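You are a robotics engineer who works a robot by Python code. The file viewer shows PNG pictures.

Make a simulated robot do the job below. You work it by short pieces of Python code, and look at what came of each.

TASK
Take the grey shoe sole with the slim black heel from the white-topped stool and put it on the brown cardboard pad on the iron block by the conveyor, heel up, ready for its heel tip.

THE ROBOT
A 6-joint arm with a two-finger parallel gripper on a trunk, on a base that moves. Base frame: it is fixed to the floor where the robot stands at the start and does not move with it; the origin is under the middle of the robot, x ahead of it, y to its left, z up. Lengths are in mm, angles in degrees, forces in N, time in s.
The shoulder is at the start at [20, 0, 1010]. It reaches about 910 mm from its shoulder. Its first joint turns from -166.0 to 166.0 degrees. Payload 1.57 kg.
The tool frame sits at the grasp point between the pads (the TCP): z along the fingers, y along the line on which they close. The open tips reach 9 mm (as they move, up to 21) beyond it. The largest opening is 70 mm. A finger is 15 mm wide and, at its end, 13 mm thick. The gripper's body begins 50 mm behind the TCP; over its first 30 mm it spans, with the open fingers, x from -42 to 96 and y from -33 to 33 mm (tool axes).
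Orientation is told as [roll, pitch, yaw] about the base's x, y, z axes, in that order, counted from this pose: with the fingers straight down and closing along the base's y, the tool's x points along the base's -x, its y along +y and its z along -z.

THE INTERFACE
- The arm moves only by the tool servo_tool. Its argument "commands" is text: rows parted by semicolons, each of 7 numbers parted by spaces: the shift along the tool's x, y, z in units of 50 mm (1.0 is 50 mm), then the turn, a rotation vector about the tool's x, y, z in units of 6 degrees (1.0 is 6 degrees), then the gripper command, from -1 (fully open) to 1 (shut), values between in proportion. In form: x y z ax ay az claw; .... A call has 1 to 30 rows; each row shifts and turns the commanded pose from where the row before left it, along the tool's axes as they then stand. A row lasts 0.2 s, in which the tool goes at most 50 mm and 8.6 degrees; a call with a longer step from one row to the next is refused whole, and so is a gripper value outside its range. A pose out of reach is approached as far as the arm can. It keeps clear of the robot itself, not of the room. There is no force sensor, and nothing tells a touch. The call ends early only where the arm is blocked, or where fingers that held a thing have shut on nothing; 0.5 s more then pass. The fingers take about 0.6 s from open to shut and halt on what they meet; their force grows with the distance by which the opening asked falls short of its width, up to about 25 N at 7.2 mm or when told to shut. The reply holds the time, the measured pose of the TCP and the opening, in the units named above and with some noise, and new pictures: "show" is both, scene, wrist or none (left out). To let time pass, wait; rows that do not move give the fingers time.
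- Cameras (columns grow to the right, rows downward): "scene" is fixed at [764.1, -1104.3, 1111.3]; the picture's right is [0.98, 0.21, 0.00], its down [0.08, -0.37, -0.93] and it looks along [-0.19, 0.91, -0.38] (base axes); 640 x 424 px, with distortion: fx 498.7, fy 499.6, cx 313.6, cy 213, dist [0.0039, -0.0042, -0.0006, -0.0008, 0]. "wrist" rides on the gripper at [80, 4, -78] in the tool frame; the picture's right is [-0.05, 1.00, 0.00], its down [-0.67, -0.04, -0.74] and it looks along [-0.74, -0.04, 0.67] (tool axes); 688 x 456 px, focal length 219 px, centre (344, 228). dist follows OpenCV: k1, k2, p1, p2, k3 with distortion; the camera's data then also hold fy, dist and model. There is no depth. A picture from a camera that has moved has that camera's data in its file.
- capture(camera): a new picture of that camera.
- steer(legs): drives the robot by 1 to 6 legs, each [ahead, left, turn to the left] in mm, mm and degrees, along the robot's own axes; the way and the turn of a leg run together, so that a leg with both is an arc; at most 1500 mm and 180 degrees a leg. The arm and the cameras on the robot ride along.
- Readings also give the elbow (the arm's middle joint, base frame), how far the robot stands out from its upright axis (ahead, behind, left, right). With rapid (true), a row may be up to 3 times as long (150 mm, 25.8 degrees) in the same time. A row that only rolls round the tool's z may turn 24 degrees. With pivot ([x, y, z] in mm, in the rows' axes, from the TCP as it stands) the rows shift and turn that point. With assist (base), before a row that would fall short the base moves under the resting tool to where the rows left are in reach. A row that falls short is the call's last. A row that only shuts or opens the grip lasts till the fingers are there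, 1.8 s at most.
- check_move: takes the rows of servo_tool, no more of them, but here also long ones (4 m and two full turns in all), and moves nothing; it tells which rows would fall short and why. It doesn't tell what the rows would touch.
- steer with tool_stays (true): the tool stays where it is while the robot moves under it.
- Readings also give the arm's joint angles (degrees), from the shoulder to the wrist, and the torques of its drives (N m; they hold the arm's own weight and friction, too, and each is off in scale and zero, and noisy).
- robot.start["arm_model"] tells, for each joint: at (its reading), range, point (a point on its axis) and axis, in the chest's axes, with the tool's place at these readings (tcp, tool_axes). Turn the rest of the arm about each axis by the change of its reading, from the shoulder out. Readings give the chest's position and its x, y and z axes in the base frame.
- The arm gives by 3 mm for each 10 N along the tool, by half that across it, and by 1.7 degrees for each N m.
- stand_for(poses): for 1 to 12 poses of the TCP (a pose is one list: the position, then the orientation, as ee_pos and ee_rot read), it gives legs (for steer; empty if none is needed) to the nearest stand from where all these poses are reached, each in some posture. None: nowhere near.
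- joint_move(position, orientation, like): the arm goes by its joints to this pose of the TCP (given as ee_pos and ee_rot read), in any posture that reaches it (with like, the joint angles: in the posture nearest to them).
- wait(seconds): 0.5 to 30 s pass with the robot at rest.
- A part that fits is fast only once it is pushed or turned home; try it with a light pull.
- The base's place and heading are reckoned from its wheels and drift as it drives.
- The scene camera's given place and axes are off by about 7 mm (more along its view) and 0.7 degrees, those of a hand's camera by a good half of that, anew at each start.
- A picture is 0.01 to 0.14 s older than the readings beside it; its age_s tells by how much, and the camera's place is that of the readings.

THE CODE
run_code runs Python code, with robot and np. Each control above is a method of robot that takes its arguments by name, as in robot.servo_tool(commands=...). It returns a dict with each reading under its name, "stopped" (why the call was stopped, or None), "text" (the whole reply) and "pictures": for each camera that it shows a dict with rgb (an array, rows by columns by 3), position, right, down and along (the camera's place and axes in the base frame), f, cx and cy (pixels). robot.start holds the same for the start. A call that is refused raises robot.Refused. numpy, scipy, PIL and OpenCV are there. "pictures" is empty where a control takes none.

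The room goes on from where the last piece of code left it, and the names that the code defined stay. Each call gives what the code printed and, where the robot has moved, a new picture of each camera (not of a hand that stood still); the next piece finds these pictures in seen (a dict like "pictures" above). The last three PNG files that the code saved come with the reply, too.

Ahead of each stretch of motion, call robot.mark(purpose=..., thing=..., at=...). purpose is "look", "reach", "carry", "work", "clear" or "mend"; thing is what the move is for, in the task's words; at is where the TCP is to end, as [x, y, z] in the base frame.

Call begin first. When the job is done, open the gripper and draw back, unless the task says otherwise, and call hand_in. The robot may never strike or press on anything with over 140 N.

Request:
begin()

```text
The code runs in /workdir/runs/start0.
t: 0.0
ee_pos: [356.2, -188.2, 1051.8]
ee_rot: [0.0, 0.0, 0.0]
finger_gap: 69.5
joint angles: [29.3, 1.4, 0.0, 115.2, 0.0, 63.4, -29.3]
joint torques: [-0.14, -11.3, 0.04, -8.4, -0.02, 0.06, 0.02]
elbow: [61.8, -22.5, 1371.3]
robot x, y, heading: [2.8, -2.6, -0.0]
stands out: [411.0, 361.0, 322.0, 322.0]
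chest position: [1.2, -0.7, 1008.8]
chest axes: [[1.0, 0.0, -0.0008], [0.0, 1.0, -0.0001], [0.0008, 0.0001, 1.0]]
at 0 s; pictures: scene, wrist
```

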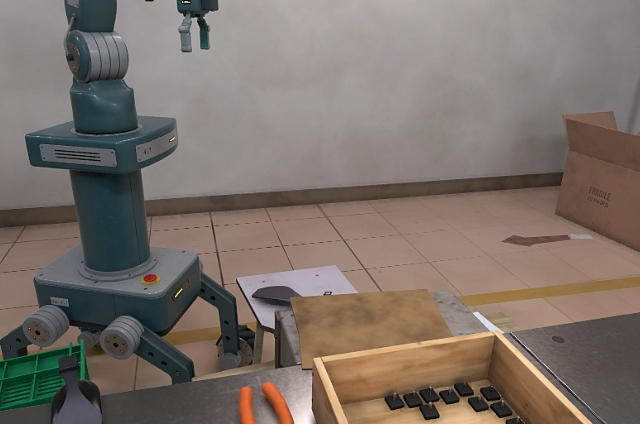

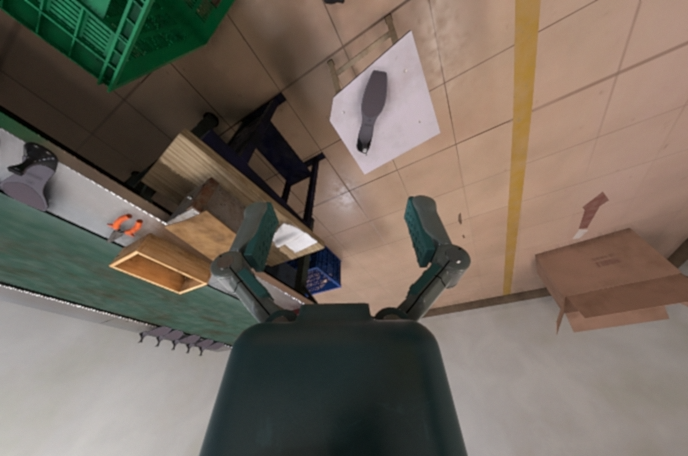

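```python
import cv2, json
from PIL import Image
s=robot.start
for k,v in s.items():
    if k!='pictures': print(k, v)
for c,p in s['pictures'].items():
    print(c,{k:v for k,v in p.items() if k!='rgb'})
def crop(p,box,sc,name):
    im=Image.fromarray(p['rgb'] if isinstance(p,dict) else p).crop(box)
    im=im.resize((int(im.width*sc),int(im.height*sc)),Image.BICUBIC); im.save(name)
S0=s['pictures']['scene'];W0=s['pictures']['wrist']
crop(S0,(220,240,520,400),4,'a.png')
crop(W0,(310,20,460,190),6,'b.png')
crop(W0,(90,100,350,320),4,'c.png')
```

```text
stopped None
text t: 0.0
ee_pos: [356.2, -188.2, 1051.8]
ee_rot: [0.0, 0.0, 0.0]
finger_gap: 69.5
joint angles: [29.3, 1.4, 0.0, 115.2, 0.0, 63.4, -29.3]
joint torques: [-0.14, -11.3, 0.04, -8.4, -0.02, 0.06, 0.02]
elbow: [61.8, -22.5, 1371.3]
robot x, y, heading: [2.8, -2.6, -0.0]
stands out: [411.0, 361.0, 322.0, 322.0]
chest position: [1.2, -0.7, 1008.8]
chest axes: [[1.0, 0.0, -0.0008], [0.0, 1.0, -0.0001], [0.0008, 0.0001, 1.0]]
t 0.0
ee_pos [356.2, -188.2, 1051.8]
ee_rot [0.0, 0.0, 0.0]
finger_gap 69.5
joint angles [29.3, 1.4, 0.0, 115.2, 0.0, 63.4, -29.3]
joint torques [-0.14, -11.3, 0.04, -8.4, -0.02, 0.06, 0.02]
elbow [61.8, -22.5, 1371.3]
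robot x, y, heading [2.8, -2.6, -0.0]
stands out [411.0, 361.0, 322.0, 322.0]
chest position [1.2, -0.7, 1008.8]
chest axes [[1.0, 0.0, -0.0008], [0.0, 1.0, -0.0001], [0.0008, 0.0001, 1.0]]
arm_model {'at': [29.34, 1.38, 0.0, 115.25, 0.0, 63.36, -29.34], 'range': [[-164.0, 164.0], [-84.0, 118.0], [0.0, 0.0], [2.0, 147.0], [-164.0, 164.0], [-115.0, 115.0], [-172.0, 172.0]], 'point': [[19.4, -0.1, -166.4], [19.2, -0.1, 1.1], [21.4, -1.4, 109.8], [59.7, -23.1, 362.3], [163.8, -81.6, 345.0], [353.5, -188.1, 236.1], [353.6, -188.1, 166.1]], 'axis': [[0.0008, 0.0001, -1.0], [0.49, 0.8717, 0.0005], [0.0, 0.0, 0.0], [0.49, 0.8717, 0.0005], [0.7796, -0.4379, -0.4476], [0.49, 0.8717, 0.0005], [0.001, 0.0, -1.0]], 'slides': [False, False, False, False, False, False, False], 'tcp': [353.7, -188.1, 45.0], 'tool_axes': [[-1.0, 0.0, -0.001], [0.0, 1.0, 0.0], [0.001, 0.0, -1.0]]}
scene {'position': array([  764.1, -1104.3,  1111.3]), 'right': array([0.9787, 0.2055, 0.    ]), 'down': array([ 0.0771, -0.3672, -0.9269]), 'along': array([-0.1905,  0.9072, -0.3752]), 'f': 498.7, 'cx': 313.6, 'cy': 213.0, 'fy': 499.6, 'dist': array([ 0.0039, -0.0042, -0.0006, -0.0008,  0.    ]), 'model': 'radial', 'age_s': 0.033}
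wrist {'position': array([ 274.6, -183.1, 1130.5]), 'right': array([ 5.280e-02,  9.986e-01, -8.000e-04]), 'down': array([ 0.667 , -0.0347,  0.7443]), 'along': array([ 0.7432, -0.0399, -0.6678]), 'f': 219.0, 'cx': 344.0, 'cy': 228.0, 'age_s': 0.038}
at 0 s; pictures: a.png, b.png, c.png
```

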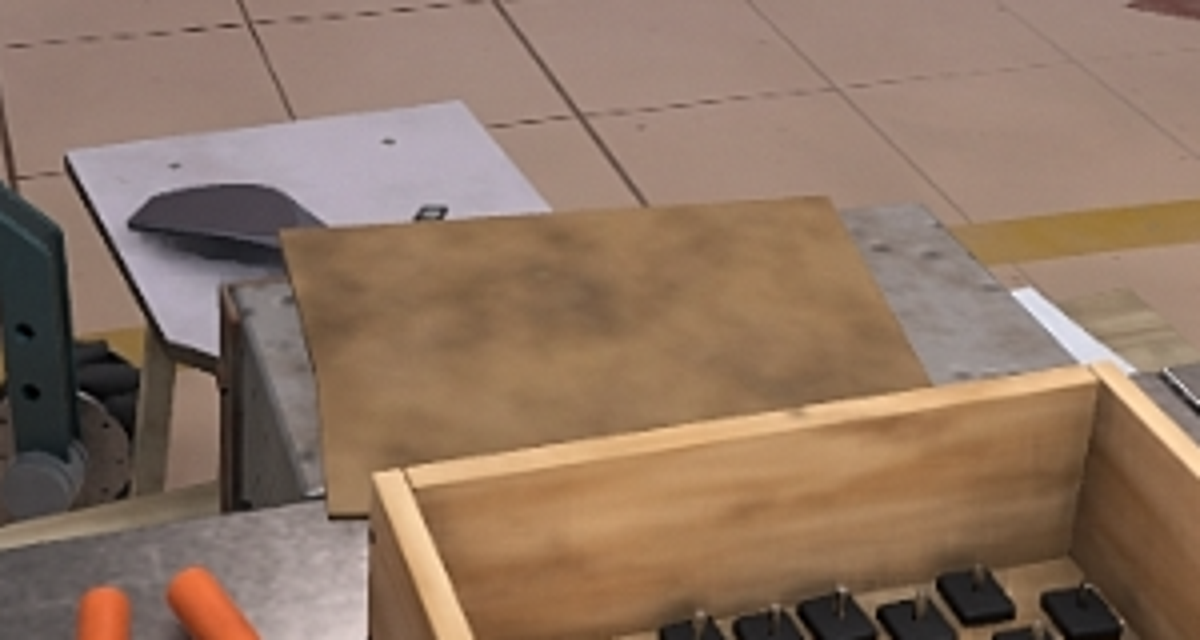

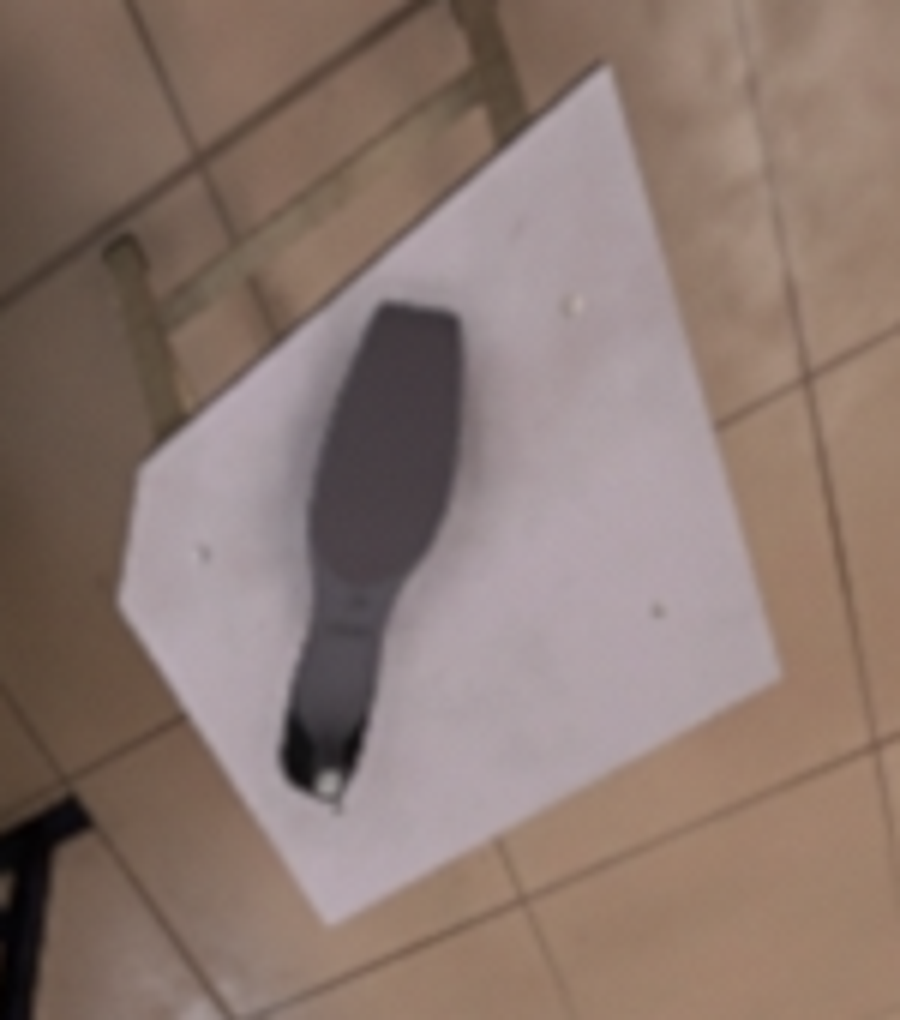

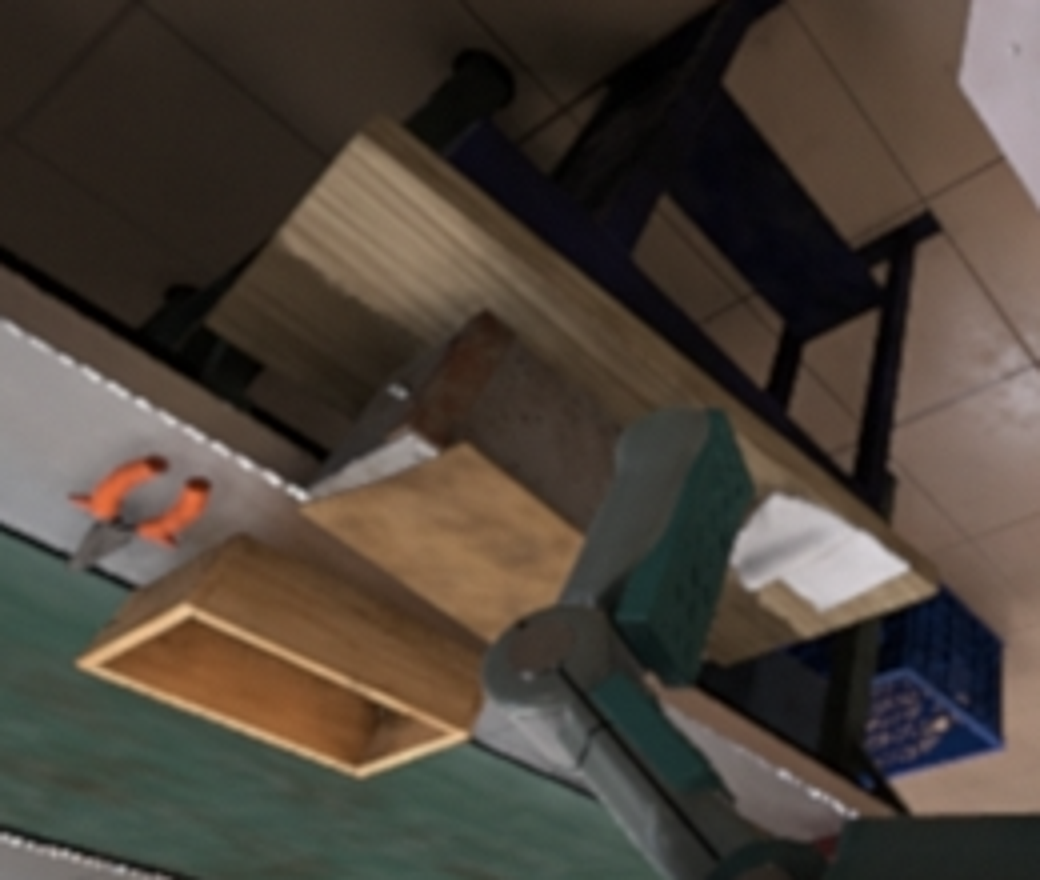

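```python
def ray(p,u,v):
    fx=p['f'];fy=p.get('fy',fx)
    if 'dist' in p:
        K=np.array([[fx,0,p['cx']],[0,fy,p['cy']],[0,0,1]])
        x,y=cv2.undistortPoints(np.array([[[u,v]]],float),K,np.array(p['dist']))[0,0]
    else: x=(u-p['cx'])/fx;y=(v-p['cy'])/fy
    d=np.array(p['along'])+x*np.array(p['right'])+y*np.array(p['down'])
    return np.array(p['position'],float),d/np.linalg.norm(d)
def tri(*obs):
    A=np.zeros((3,3));b=np.zeros(3);R=[ray(*o) for o in obs]
    for o,d in R:
        M=np.eye(3)-np.outer(d,d);A+=M;b+=M@o
    X=np.linalg.solve(A,b)
    return X.round(1),[round(float(np.linalg.norm(np.cross(X-o,d))),1) for o,d in R]
def onz(p,u,v,z):
    o,d=ray(p,u,v);return (o+d*(z-o[2])/d[2]).round(1)
def proj(p,X):
    d=np.array(X,float)-p['position'];z=d@p['along']
    return np.stack([p['cx']+p['f']*(d@p['right'])/z,p['cy']+p.get('fy',p['f'])*(d@p['down'])/z],-1)
a=lambda x,y:(S0,220+x/4-.5,240+y/4-.5)
b=lambda x,y:(W0,310+x/6-.5,20+y/6-.5)
c=lambda x,y:(W0,90+x/4-.5,100+y/4-.5)
for n,o in dict(A=(a(66,155),b(608,64)),B=(a(461,100),b(782,677)),C=(a(165,340),b(140,468)),s1=(a(175,165),b(573,305)),s2=(a(389,141),b(657,609)),
 heel=(a(431,212),b(328,783)),toeR=(a(128,224),b(382,302)),toeL=(a(158,195),b(460,315)),
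 pad1=(a(281,230),c(467,444)),pad2=(a(329,516),c(302,508)),box1=(a(374,474),c(187,605)),box2=(a(1108,362),c(470,737)),blk=(a(222,285),c(408,425))).items():
    print(n,*tri(*o))
crop(S0,(0,300,160,424),6,'a.png')
crop(W0,(0,120,100,230),8,'b.png')
crop(W0,(120,310,250,370),8,'c.png')
```

```text
A [344.6 -42.5 477.9] [7.1, 7.1]
B [578.9  82.7 479.9] [6.7, 6.7]
C [ 468.9 -227.3  480. ] [7.0, 7.0]
s1 [418.  -44.8 481. ] [7.1, 7.1]
s2 [542.9  14.4 480.7] [6.1, 6.1]
heel [ 598.7 -144.   527.7] [5.6, 5.6]
toeR [ 412.7 -122.9  483.3] [6.6, 6.6]
toeL [419.7 -90.3 484.8] [5.3, 5.3]
pad1 [ 614.1 -531.9  749.9] [3.8, 3.8]
pad2 [ 664.1 -669.7  748.6] [4.9, 4.9]
box1 [ 687.1 -724.5  808. ] [3.5, 3.5]
box2 [ 863.7 -637.2  806.4] [4.1, 4.1]
blk [ 601.6 -562.8  745.6] [3.5, 3.5]
at 0 s; pictures: a.png, b.png, c.png
```

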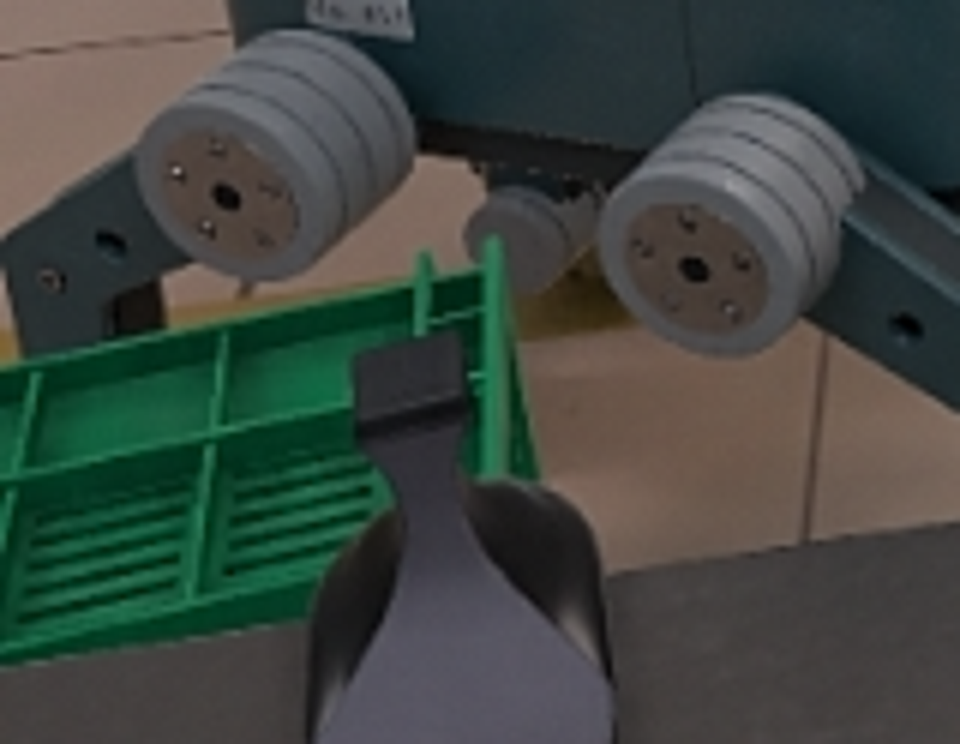

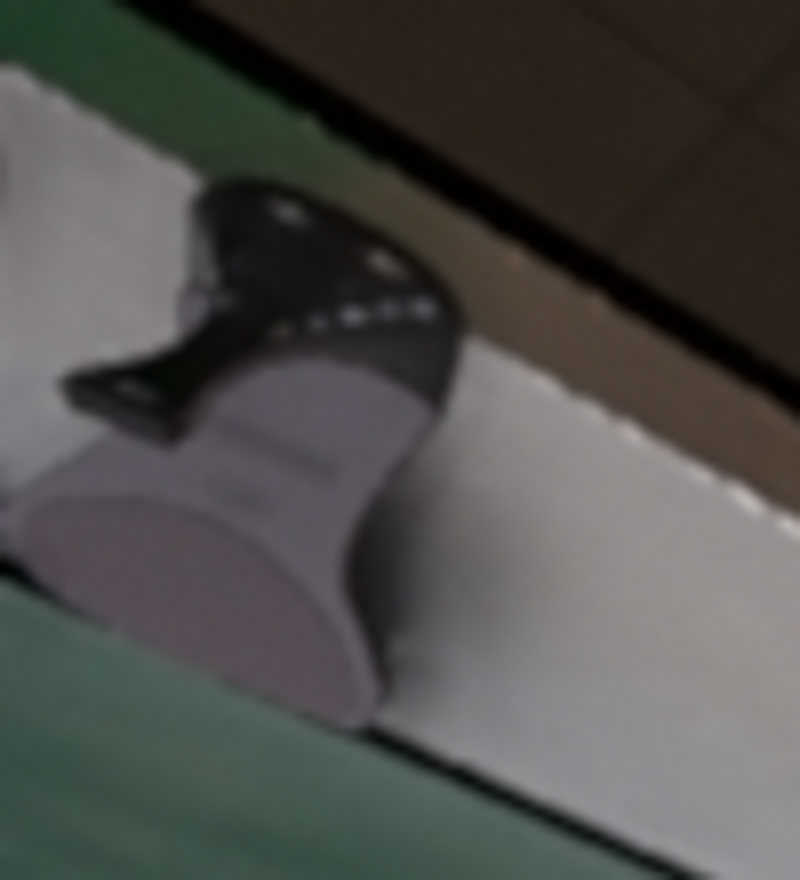

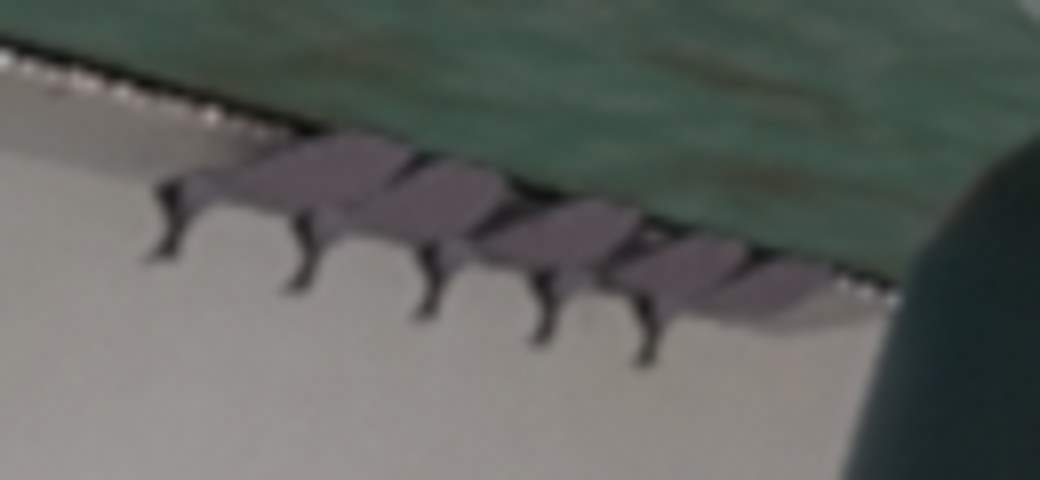

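```python
for n,o in dict(p1=a(281,230),p2=a(329,516),p3=a(829,196),p3b=a(930,384),blk1=a(222,285),blk2=a(918,202),blk3=a(1075,362)).items(): print(n,onz(*o,749))
for n,o,z in [('toeR',b(382,302),484),('toeL',b(460,315),484),('ballR',b(308,520),505),('ballL',b(450,500),505),('waistR',b(311,620),500),('waistL',b(387,630),500),('seatR',b(282,750),485),('seatL',b(365,750),485),('end',b(315,802),485),('tip',b(328,783),535)]: print(n,onz(*o,z))
print(robot.stand_for(poses=[[540,-135,500,0,0,-10],[760,-540,780,0,0,20]]))
print(robot.stand_for(poses=[[540,-135,500,0,0,-10]]))
print(robot.stand_for(poses=[[760,-540,780,0,0,20]]))
print(robot.stand_for(poses=[[700,-560,780,0,0,-160]]))
```

```text
p1 [ 611.1 -534.2  749. ]
p2 [ 660.6 -674.2  749. ]
p3 [ 794.6 -472.8  749. ]
p3b [ 824.3 -578.7  749. ]
blk1 [ 600.6 -570.9  749. ]
blk2 [ 825.1 -470.5  749. ]
blk3 [ 868.4 -558.1  749. ]
toeR [ 418.6 -119.7  484. ]
toeL [424.7 -87.5 484. ]
ballR [ 492.1 -150.6  505. ]
ballL [487.3 -88.9 505. ]
waistR [ 537.2 -148.8  500. ]
waistL [ 543.7 -113.   500. ]
seatR [ 608.3 -162.5  485. ]
seatL [ 610.5 -119.7  485. ]
end [ 638.3 -145.3  485. ]
tip [ 600.4 -142.   535. ]
{'stopped': None, 'text': 'legs: [[1050.0, -75.0, 0.0], [0.0, 0.0, -15.0]]', 'legs': [[1050.0, -75.0, 0.0], [0.0, 0.0, -15.0]], 'pictures': {}}
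{'stopped': None, 'text': 'legs: [[75.0, 0.0, 0.0]]', 'legs': [[75.0, 0.0, 0.0]], 'pictures': {}}
{'stopped': None, 'text': 'legs: [[975.0, -75.0, 0.0]]', 'legs': [[975.0, -75.0, 0.0]], 'pictures': {}}
{'stopped': None, 'text': 'legs: [[975.0, -75.0, 0.0]]', 'legs': [[975.0, -75.0, 0.0]], 'pictures': {}}
at 0 s; pictures: scene, wrist
```

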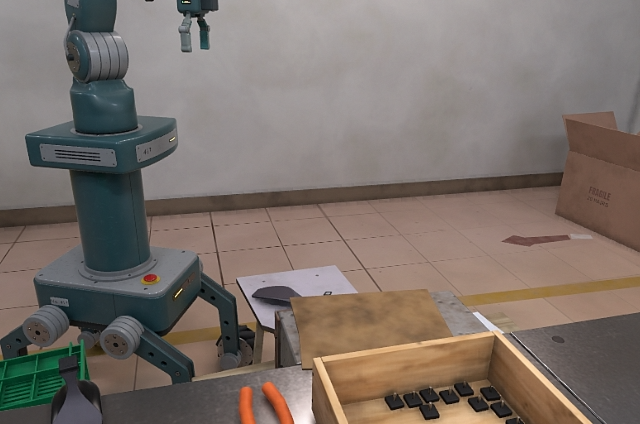

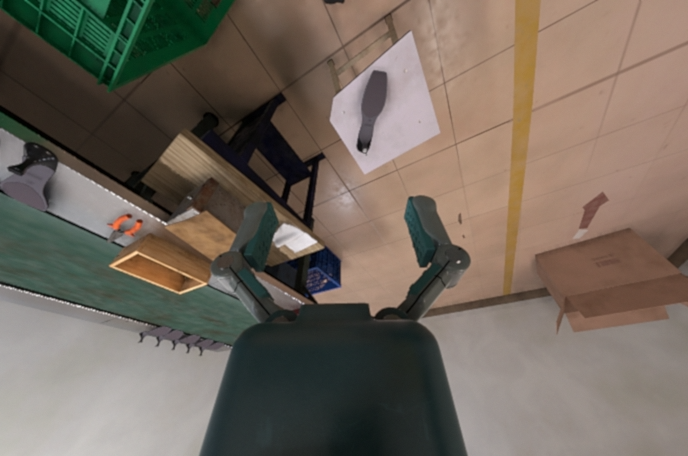

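```python
def ortho(p,z,xr,yr,res,name=None,grid=100):
    xs=np.arange(xr[0],xr[1],res);ys=np.arange(yr[1],yr[0],-res)
    X,Y=np.meshgrid(xs,ys);P=np.stack([X,Y,np.full_like(X,z)],-1).astype(float)
    uv=proj(p,P).astype(np.float32)
    bad=((P-p['position'])@p['along'])<1; uv[bad]=-10
    im=cv2.remap(p['rgb'],uv[...,0],uv[...,1],cv2.INTER_CUBIC)
    im=(255*(im/255.)**0.7).astype(np.uint8)
    ov=im.copy()
    for x in range(int(np.ceil(xr[0]/grid))*grid,xr[1],grid):
        u=int((x-xr[0])/res);cv2.line(ov,(u,0),(u,im.shape[0]),(0,255,255),1);cv2.putText(im,str(x),(u+2,12),0,.4,(255,255,0),1)
    for y in range(int(np.ceil(yr[0]/grid))*grid,yr[1],grid):
        v=int((yr[1]-y)/res);cv2.line(ov,(0,v),(im.shape[1],v),(0,255,255),1);cv2.putText(im,str(y),(2,v-2),0,.4,(255,255,0),1)
    im=cv2.addWeighted(im,.75,ov,.25,0)
    if name: Image.fromarray(im).save(name)
    return im
ortho(W0,0,(-100,1400),(-1100,400),1.5,'a.png')
im=(255*(S0['rgb']/255.)**0.7).astype(np.uint8)
crop(im,(0,200,320,424),4,'b.png')
im=(255*(W0['rgb']/255.)**0.55).astype(np.uint8)
crop(im,(0,0,420,260),3,'c.png')
for pose in ([735,-577,775,0,0,-19],[735,-577,775,0,-15,-19],[735,-577,775,0,-25,-19],[735,-577,775,0,-35,-19],[735,-577,775,0,-45,-19],[735,-577,775,0,35,161],[735,-577,775,0,45,161],[660,-550,795,0,0,161]):
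    print(pose,robot.stand_for(poses=[pose])['text'])
```

```text
[735, -577, 775, 0, 0, -19] legs: [[975.0, -75.0, 0.0]]
[735, -577, 775, 0, -15, -19] legs: [[975.0, -75.0, 0.0]]
[735, -577, 775, 0, -25, -19] legs: [[975.0, -75.0, 0.0]]
[735, -577, 775, 0, -35, -19] legs: [[75.0, -150.0, 0.0]]
[735, -577, 775, 0, -45, -19] legs: [[75.0, -150.0, 0.0]]
[735, -577, 775, 0, 35, 161] legs: [[75.0, -150.0, 0.0]]
[735, -577, 775, 0, 45, 161] legs: [[75.0, -150.0, 0.0]]
[660, -550, 795, 0, 0, 161] legs: [[975.0, -75.0, 0.0]]
at 0 s; pictures: scene, wrist, a.png, b.png, c.png
```

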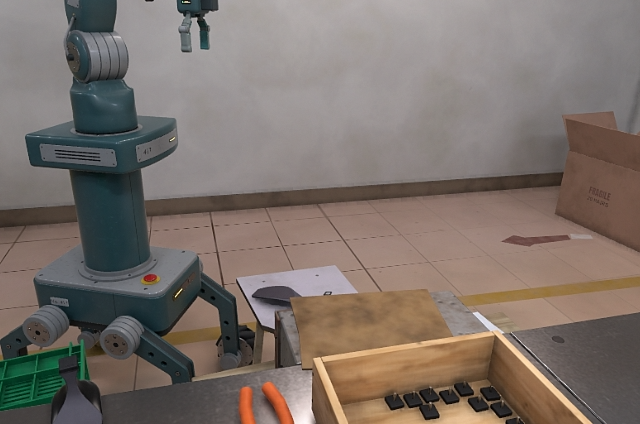

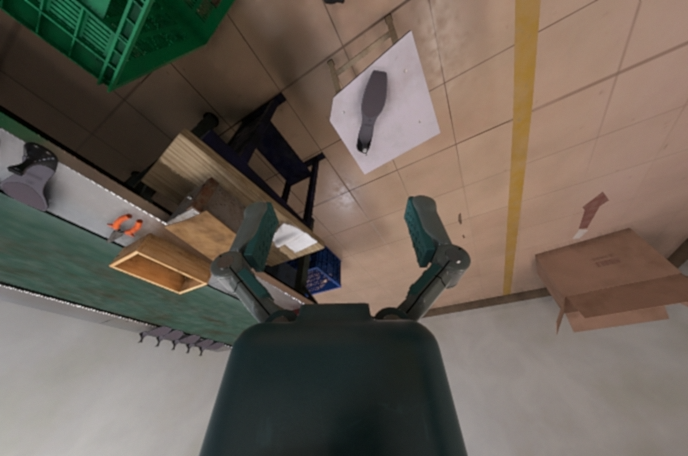

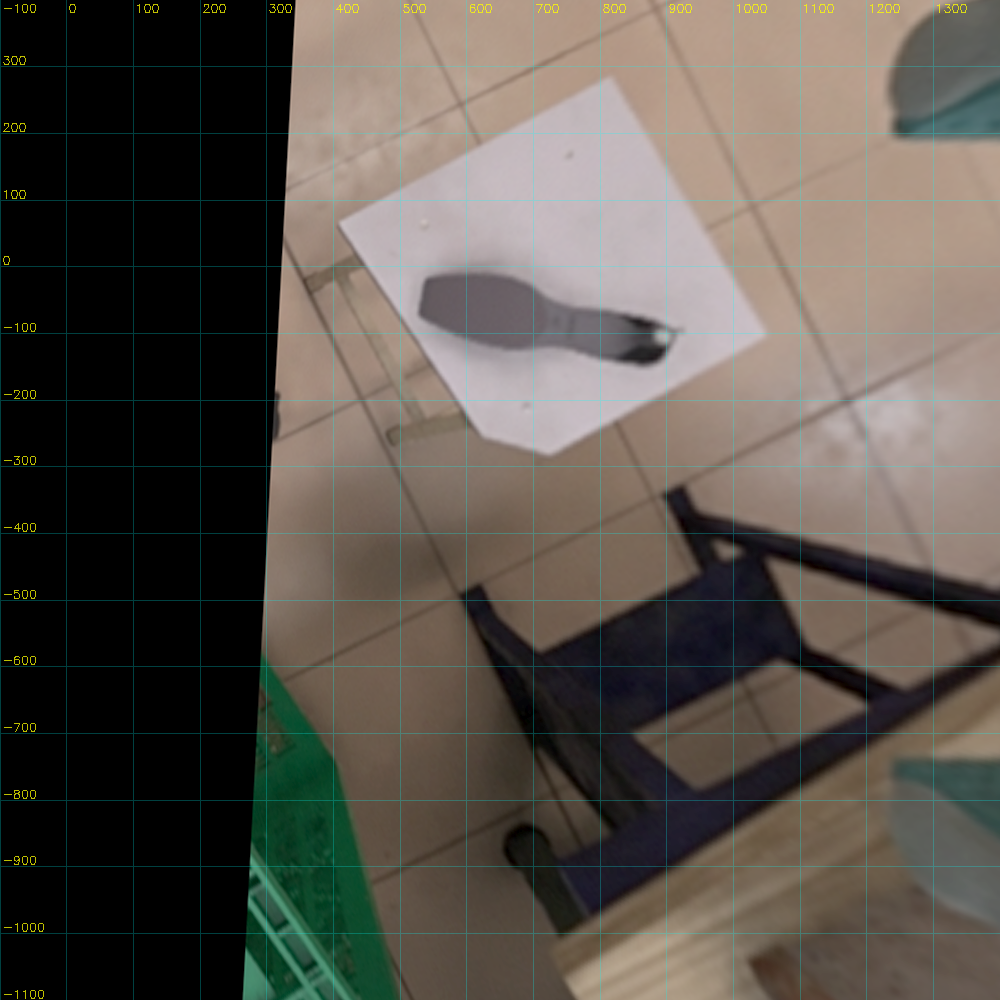

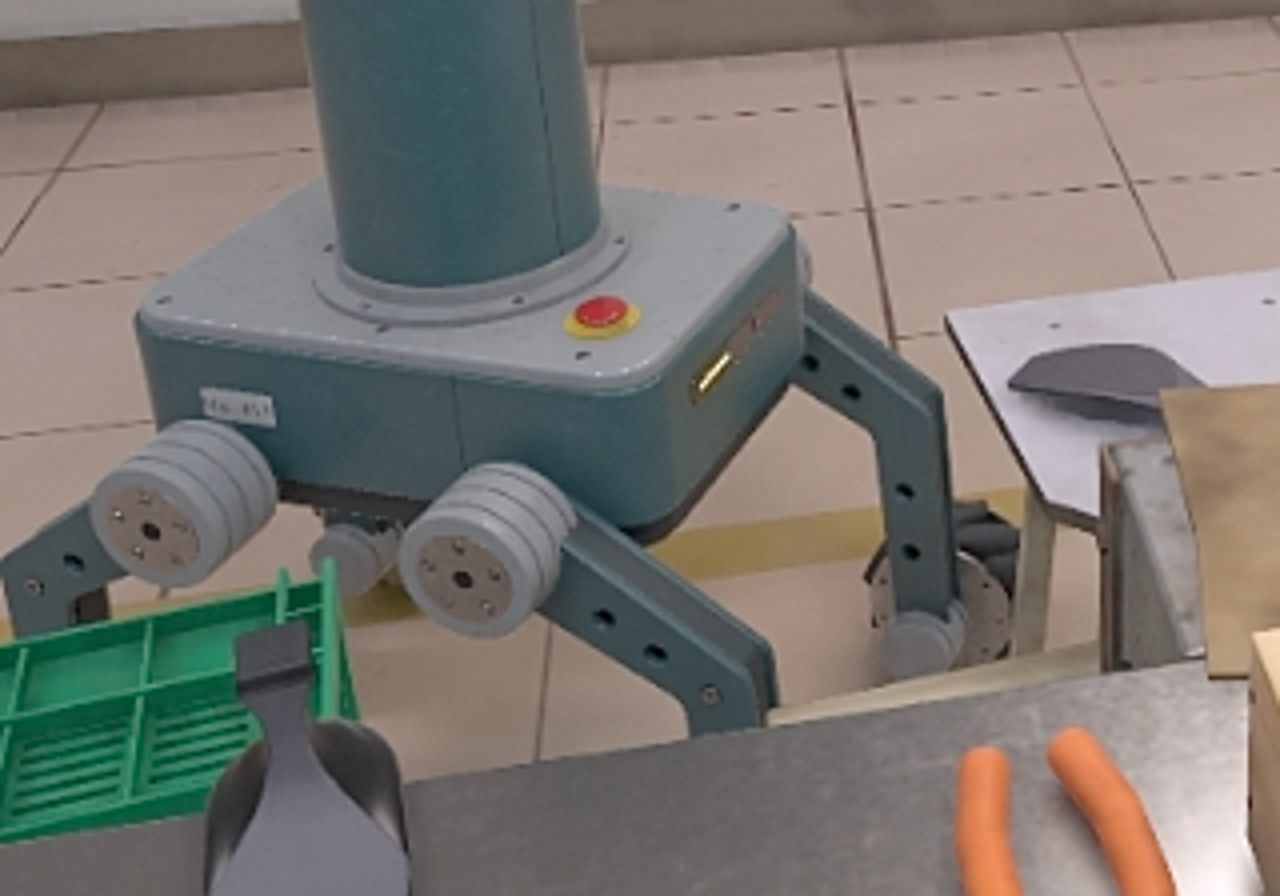

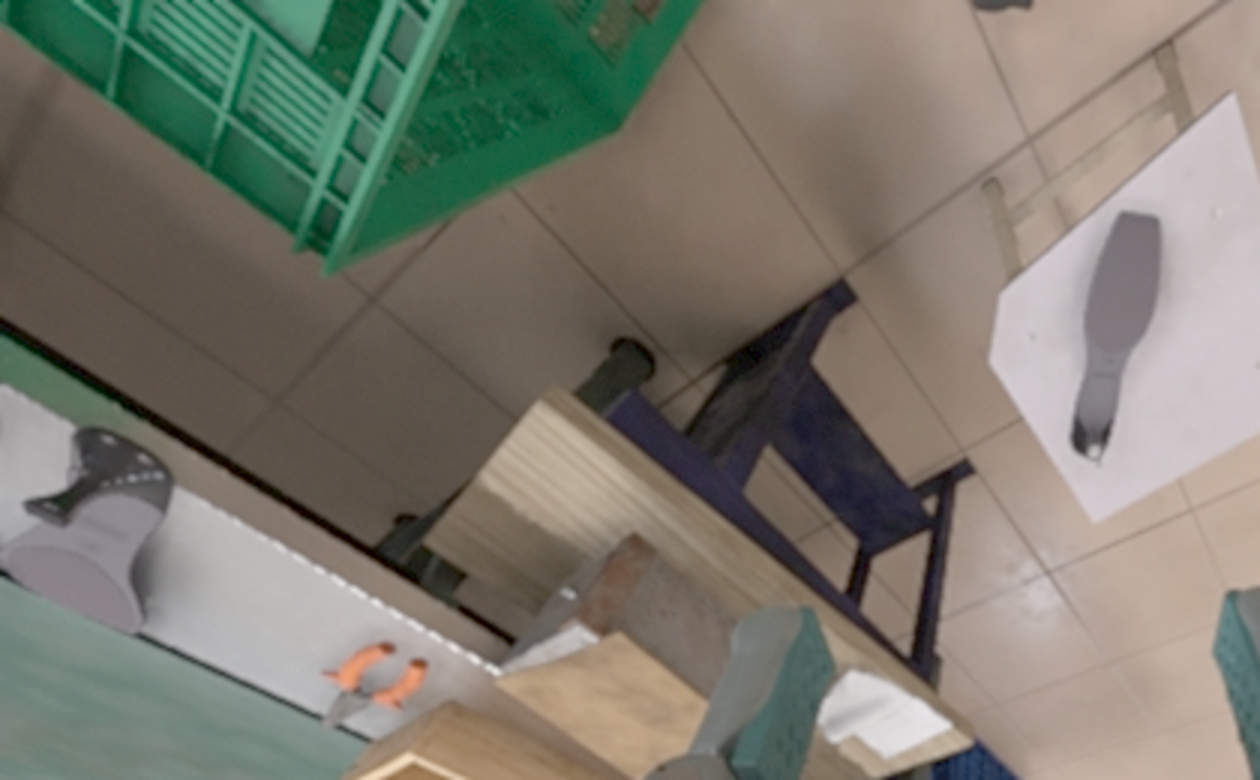

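```python
from scipy.spatial.transform import Rotation as Rot
from scipy.optimize import least_squares
d=lambda x,y:(S0,x/4-.5,200+y/4-.5)
for z in (420,450,480):
    print(z,[onz(*d(*q),z) for q in [(640,388),(145,310),(790,220)]])
print('wheel hub',onz(*d(918,648),65),'knee',onz(*d(940,390),330),onz(*d(765,645),330))
e=lambda x,y:(W0,x/3-.5,y/3-.5)
print('crate',onz(*e(620,130),0),[ (z,onz(*e(330,275),z),onz(*d(330,560),z)) for z in (400,450,500,550)])
print('table',tri(e(545,395),d(770,710)))
am=robot.start['arm_model']
def fk(q):
    T=np.eye(4)
    for i in range(7):
        ax=np.array(am['axis'][i])
        if np.linalg.norm(ax)<.5: continue
        R=Rot.from_rotvec(ax/np.linalg.norm(ax)*np.radians(q[i]-am['at'][i])).as_matrix();p=np.array(am['point'][i])
        M=np.eye(4);M[:3,:3]=R;M[:3,3]=p-R@p;T=T@M
    return T[:3,:3]@am['tcp']+T[:3,3], T[:3,:3]@np.array(am['tool_axes']).T
R0=np.diag([-1.,1,-1])
def Rm(rpy): return Rot.from_euler('xyz',rpy,degrees=True).as_matrix()@R0
def ik(P,rpy,base):
    Pc=np.array(P)-[base[0],base[1],1008.8];R=Rm(rpy)
    def f(q):
        p,r=fk(q);return np.r_[p-Pc,300*Rot.from_matrix(r.T@R).as_rotvec(),q[2]]
    r=least_squares(f,np.array(am['at'])+[0,30,0,-40,0,0,0]);return r.x.round(0),round(np.linalg.norm(r.fun),1)
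print(Rm([0,-20,0])[:,2])
for base in [(75,-150),(90,-155)]:
    for t in (15,20,25):
        print(base,t,ik([540,-131,502],[0,-t,-10],base),ik([740,-579,772],[0,-t,-19],base))
```

```text
420 [array([138.5, -83.9, 420. ]), array([-250.3,  -60.4,  420. ]), array([133.1, 162.6, 420. ])]
450 [array([ 165.6, -128.2,  450. ]), array([-206.3, -105.7,  450. ]), array([160.5, 107.6, 450. ])]
480 [array([ 192.8, -172.5,  480. ]), array([-162.3, -151. ,  480. ]), array([187.8,  52.6, 480. ])]
wheel hub [227.9 123.   65. ] knee [274.6  91.7 330. ] [ 272.5 -204.1  330. ]
crate [ 401.9 -740.3    0. ] [(400, array([ 448.8, -884.9,  400. ]), array([  35.3, -265.6,  400. ])), (450, array([ 436.9, -836.9,  450. ]), array([  86.6, -324.5,  450. ])), (500, array([ 424.9, -788.8,  500. ]), array([ 137.8, -383.5,  500. ])), (550, array([ 413. , -740.8,  550. ]), array([ 189. , -442.5,  550. ]))]
table (array([ 478.6, -574.6,  624.6]), [4.2, 4.2])
[ 0.34202014  0.         -0.93969262]
(75, -150) 15 (array([ -4.,  79.,  -0., 102.,  14., -15.,   0.]), np.float64(0.0)) (array([ 35.,  88.,  -0.,  12.,   4.,  65., -17.]), np.float64(4.6))
(75, -150) 20 (array([ -5.,  79.,   0., 104.,  13., -23.,   2.]), np.float64(0.0)) (array([ 35.,  80.,  -0.,  31.,   7.,  51., -19.]), np.float64(0.0))
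(75, -150) 25 (array([ -5.,  80.,  -0., 105.,  13., -30.,   3.]), np.float64(0.0)) (array([ 35.,  75.,   0.,  41.,  11.,  40., -23.]), np.float64(0.0))
(90, -155) 15 (array([ -5.,  78.,  -0., 104.,  13., -18.,   2.]), np.float64(0.0)) (array([ 35.,  79.,  -0.,  31.,   5.,  56., -18.]), np.float64(0.0))
(90, -155) 20 (array([ -6.,  79.,   0., 106.,  12., -25.,   3.]), np.float64(0.0)) (array([ 35.,  74.,  -0.,  42.,   8.,  45., -21.]), np.float64(0.0))
(90, -155) 25 (array([ -6.,  80.,  -0., 108.,  13., -32.,   4.]), np.float64(0.0)) (array([ 36.,  71.,  -0.,  50.,  12.,  36., -25.]), np.float64(0.0))
at 0 s; pictures: none, as the robot has not moved
```

```python
robot.mark(purpose="reach",thing="grey shoe sole",at=[431,-338,1052])
r=robot.steer(legs=[[75,-148,0]])
print(r['text'])
```

```text
t: 2.0
ee_pos: [430.2, -332.0, 1052.8]
ee_rot: [0.0, 0.1, 0.2]
finger_gap: 69.5
joint angles: [29.3, 1.4, 0.0, 115.2, 0.0, 63.4, -29.3]
joint torques: [-0.4, -11.65, 0.09, -8.37, -0.01, 0.06, 0.05]
elbow: [138.2, -168.9, 1372.6]
robot x, y, heading: [77.2, -142.9, 0.2]
stands out: [411.0, 368.0, 328.0, 317.0]
chest position: [74.7, -147.0, 1008.4]
chest axes: [[1.0, 0.0039, -0.0008], [-0.0039, 1.0, 0.0001], [0.0008, -0.0001, 1.0]]
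at 2 s; pictures: scene, wrist
```

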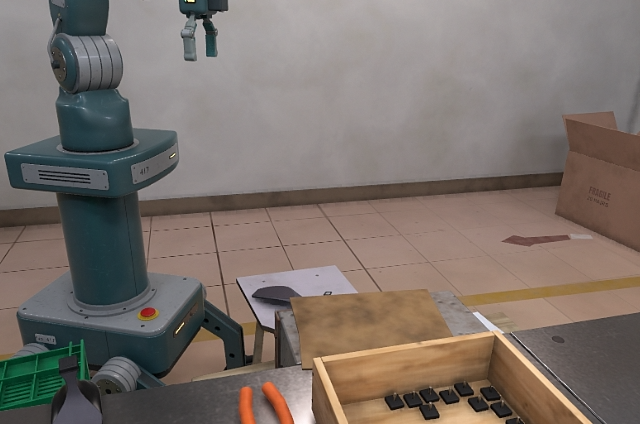

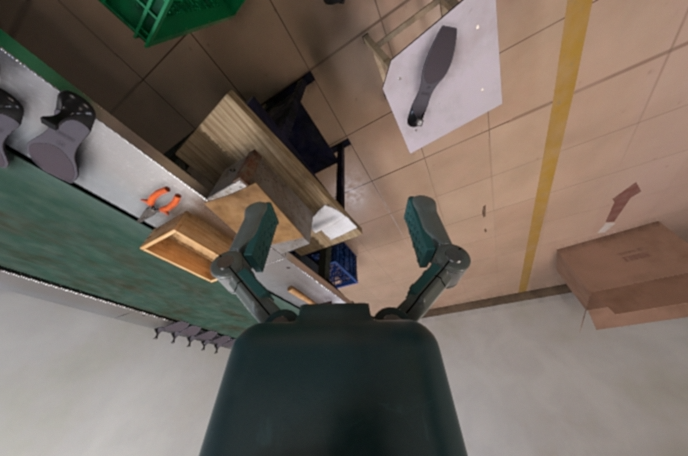

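```python
W1=seen['wrist'];S1=seen['scene'];r1=r
print({k:v for k,v in W1.items() if k!='rgb'})
crop(W1,(370,0,520,170),6,'a.png')
crop(W1,(120,130,370,310),5,'b.png')
crop(W1,(0,70,120,200),8,'c.png')
```

```text
{'position': array([ 351.1, -328.3, 1129.8]), 'right': array([ 4.860e-02,  9.988e-01, -1.000e-04]), 'down': array([ 0.6666, -0.0324,  0.7447]), 'along': array([ 0.7438, -0.0364, -0.6674]), 'f': 219.0, 'cx': 344.0, 'cy': 228.0, 'age_s': 0.027}
at 2 s; pictures: a.png, b.png, c.png
```

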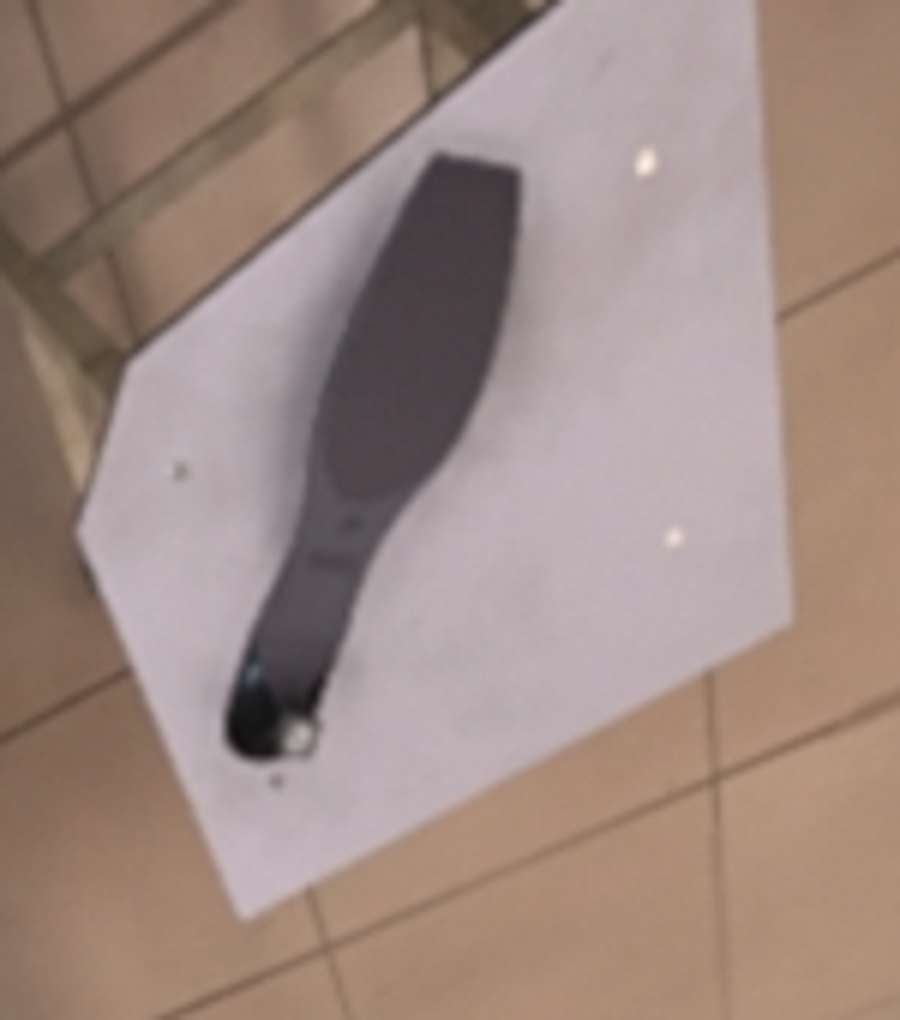

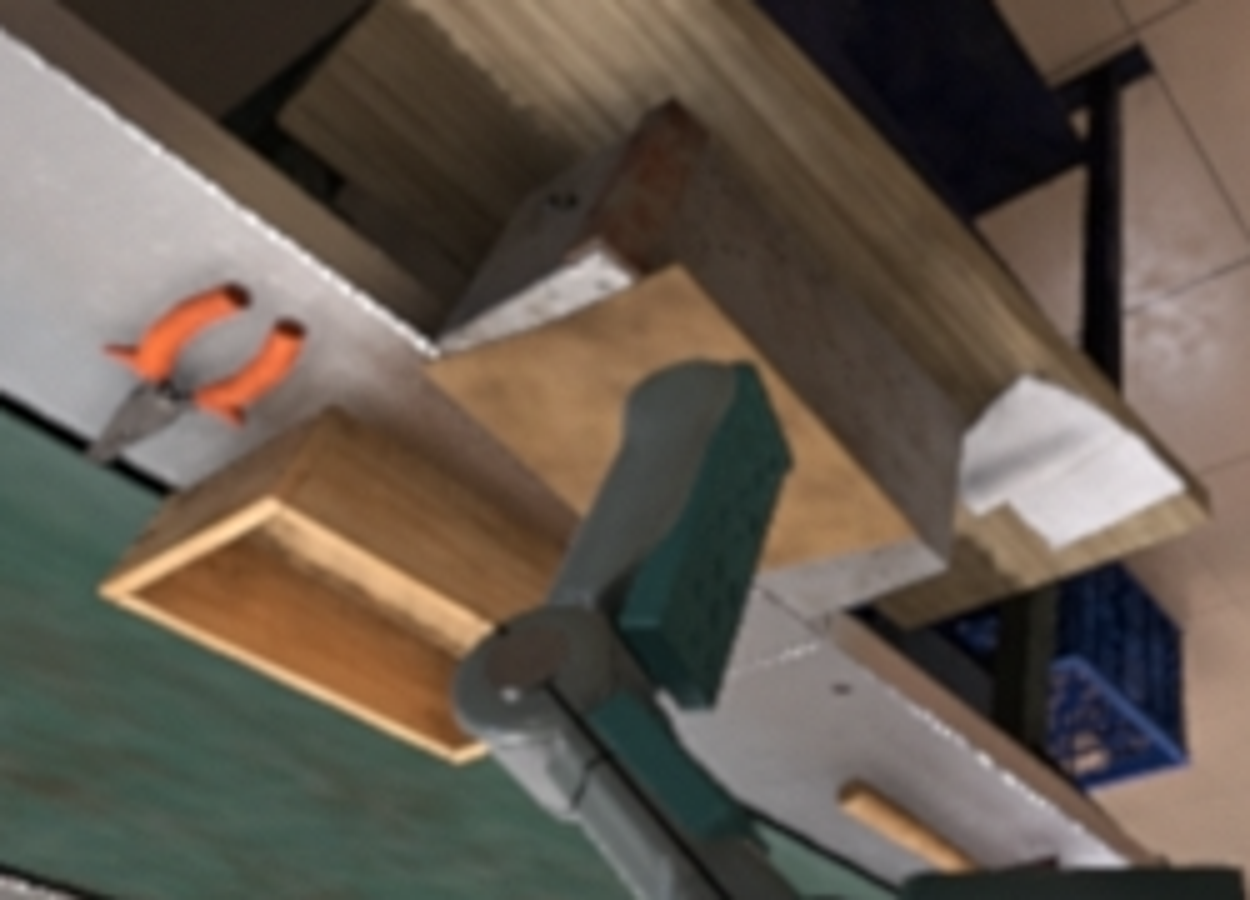

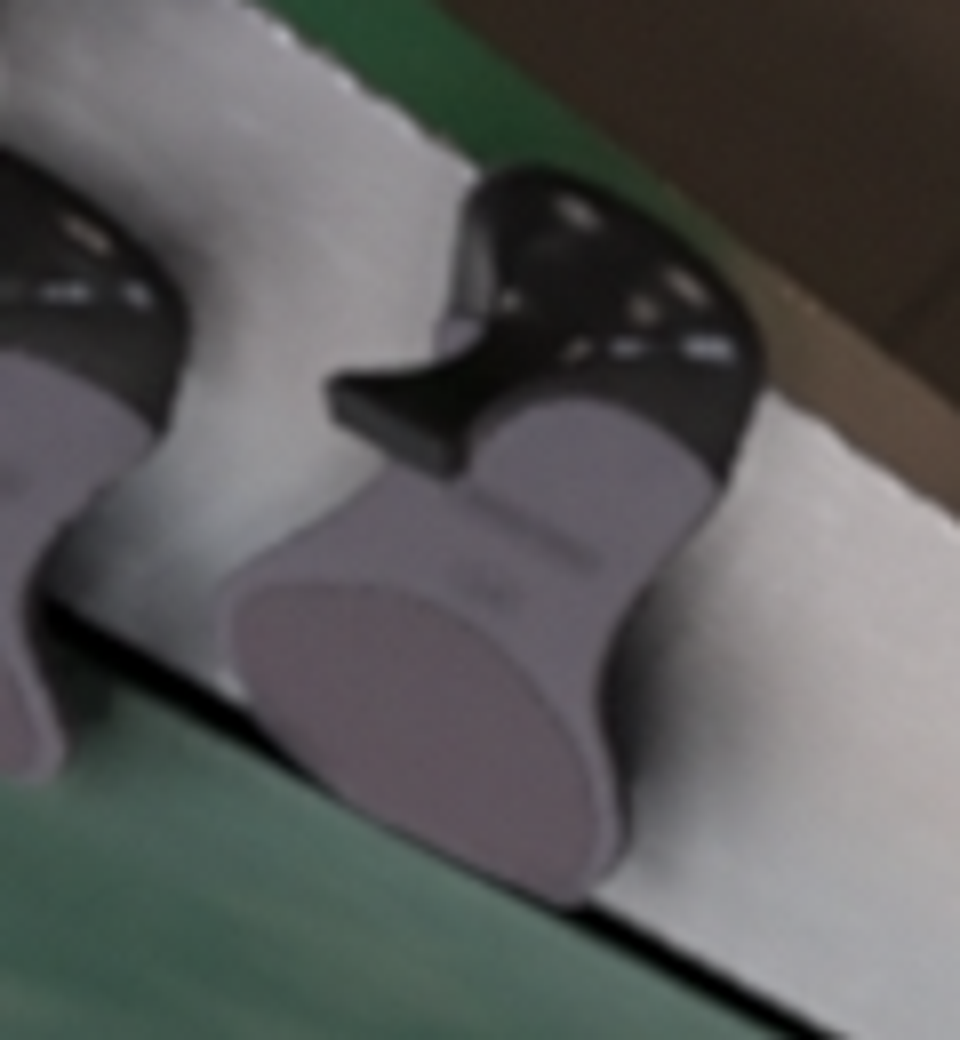

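```python
from scipy.spatial.transform import Slerp
from scipy.interpolate import CubicSpline, PchipInterpolator
def rows_from(P,Rs,g):
    out=[]
    for i in range(1,len(P)):
        dt=Rs[i-1].T@(P[i]-P[i-1])/50; dr=np.degrees(Rot.from_matrix(Rs[i-1].T@Rs[i]).as_rotvec())/6
        gi=g[i-1] if hasattr(g,'__len__') else g
        out.append(' '.join('%.4f'%v for v in [*dt,*dr,gi]))
    return '; '.join(out)
def line(p0,r0,p1,r1,n,ease=True):
    t=np.linspace(0,1,n+1)
    if ease: t=.5*t+.5*(3*t**2-2*t**3)
    P=np.array(p0)[None]+t[:,None]*(np.array(p1)-np.array(p0))[None]
    Rs=Slerp([0,1],Rot.from_matrix([Rm(r0),Rm(r1)]))(t).as_matrix()
    return P,Rs
def avg(cam='wrist',n=6):
    cs=[robot.capture(camera=cam) for _ in range(n)]
    ps=[c['pictures'][cam] for c in cs];p=dict(ps[0])
    for k in('position','right','down','along'): p[k]=np.mean([q[k] for q in ps],0)
    p['rgb']=np.mean([q['rgb'] for q in ps],0).round().astype(np.uint8)
    if 'ee_pos' in cs[0]:
        p['ee']=np.mean([c['ee_pos'] for c in cs],0);p['rot']=np.mean([c['ee_rot'] for c in cs],0)
    return p
W1a=avg();print({k:v for k,v in W1a.items() if k!='rgb'})
p0=W1a.get('ee',r['ee_pos']);o0=W1a.get('rot',r['ee_rot'])
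T1=[487,-195,690];O1=[0,-14,-7]
cmd=rows_from(*line(p0,o0,T1,O1,11),-1)
print(robot.check_move(commands=cmd)['text'])
robot.mark(purpose="reach",thing="grey shoe sole",at=[540,-131,503])
r=robot.servo_tool(commands=cmd);print(r['text'])
W2=avg();print({k:v for k,v in W2.items() if k!='rgb'})
crop(W2,(250,0,600,240),3.5,'a.png')
```

```text
{'position': array([ 351.1, -328.3, 1129.8]), 'right': array([ 4.860e-02,  9.988e-01, -1.000e-04]), 'down': array([ 0.6666, -0.0324,  0.7447]), 'along': array([ 0.7438, -0.0364, -0.6674]), 'f': 219.0, 'cx': 344.0, 'cy': 228.0, 'age_s': 0.027}
would fall short: row 9, 10, 11 (row 9: the arm can't take that pose from this posture; short by 20.0 mm and 1.0 degrees; another posture of the arm reaches the last pose; with assist the robot looks for a place from which the rows are in reach)
t: 4.9
ee_pos: [477.8, -220.5, 756.7]
ee_rot: [-0.3, -11.1, -5.6]
finger_gap: 69.5
joint angles: [11.7, 34.5, 0.0, 132.7, 30.5, 1.7, -36.2]
joint torques: [-0.02, -16.98, 0.17, -3.11, 0.09, -0.11, -0.02]
elbow: [324.9, -193.9, 1286.5]
out of reach, approached as far as the arm can: row 9 (row 9: the arm can't take that pose from this posture; short by 18.0 mm and 1.0 degrees)
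joints allow a turn about the tool's z of: [250.0, -150.0]
robot x, y, heading: [77.3, -142.4, 0.2]
stands out: [436.0, 368.0, 329.0, 317.0]
chest position: [75.6, -146.2, 1008.5]
chest axes: [[1.0, 0.004, -0.0012], [-0.004, 1.0, -0.0003], [0.0012, 0.0003, 1.0]]
{'position': array([ 386.2, -205.7,  818.7]), 'right': array([0.153 , 0.9882, 0.0051]), 'down': array([ 0.5032, -0.0824,  0.8602]), 'along': array([ 0.8505, -0.129 , -0.5099]), 'f': 219.0, 'cx': 344.0, 'cy': 228.0, 'age_s': 0.023}
at 5 s; pictures: scene, wrist, a.png
```

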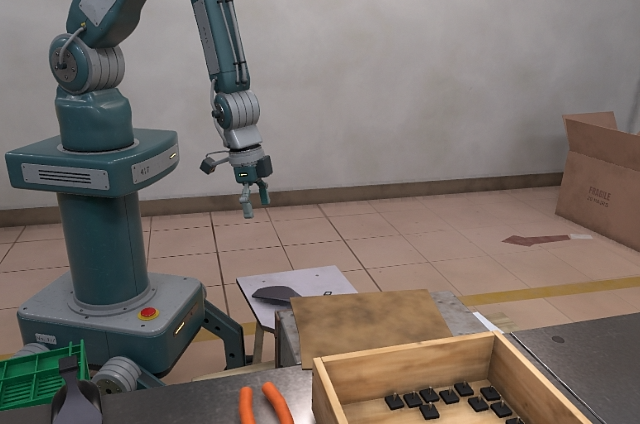

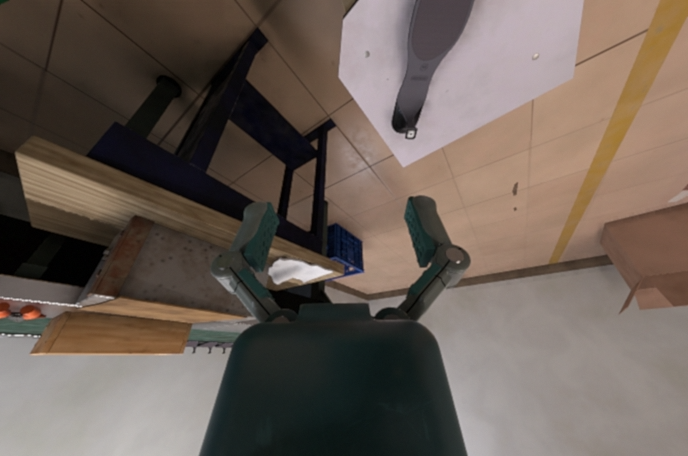

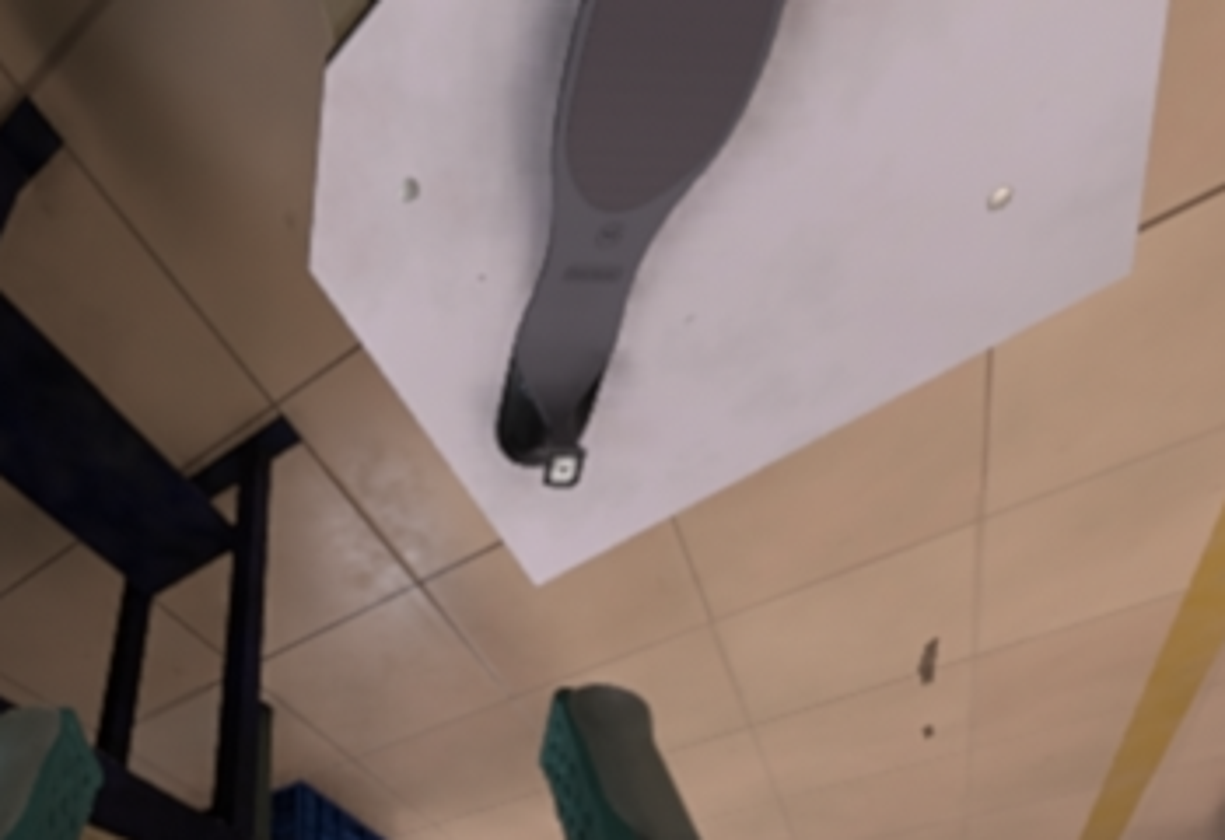

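```python
S2=avg('scene');r2=r
crop(S2,(180,130,300,230),9,'a.png')
crop(W2,(0,120,370,370),3.5,'b.png')
crop(W2,(200,180,490,330),4.5,'c.png')
```

```text
at 5 s; pictures: a.png, b.png, c.png
```

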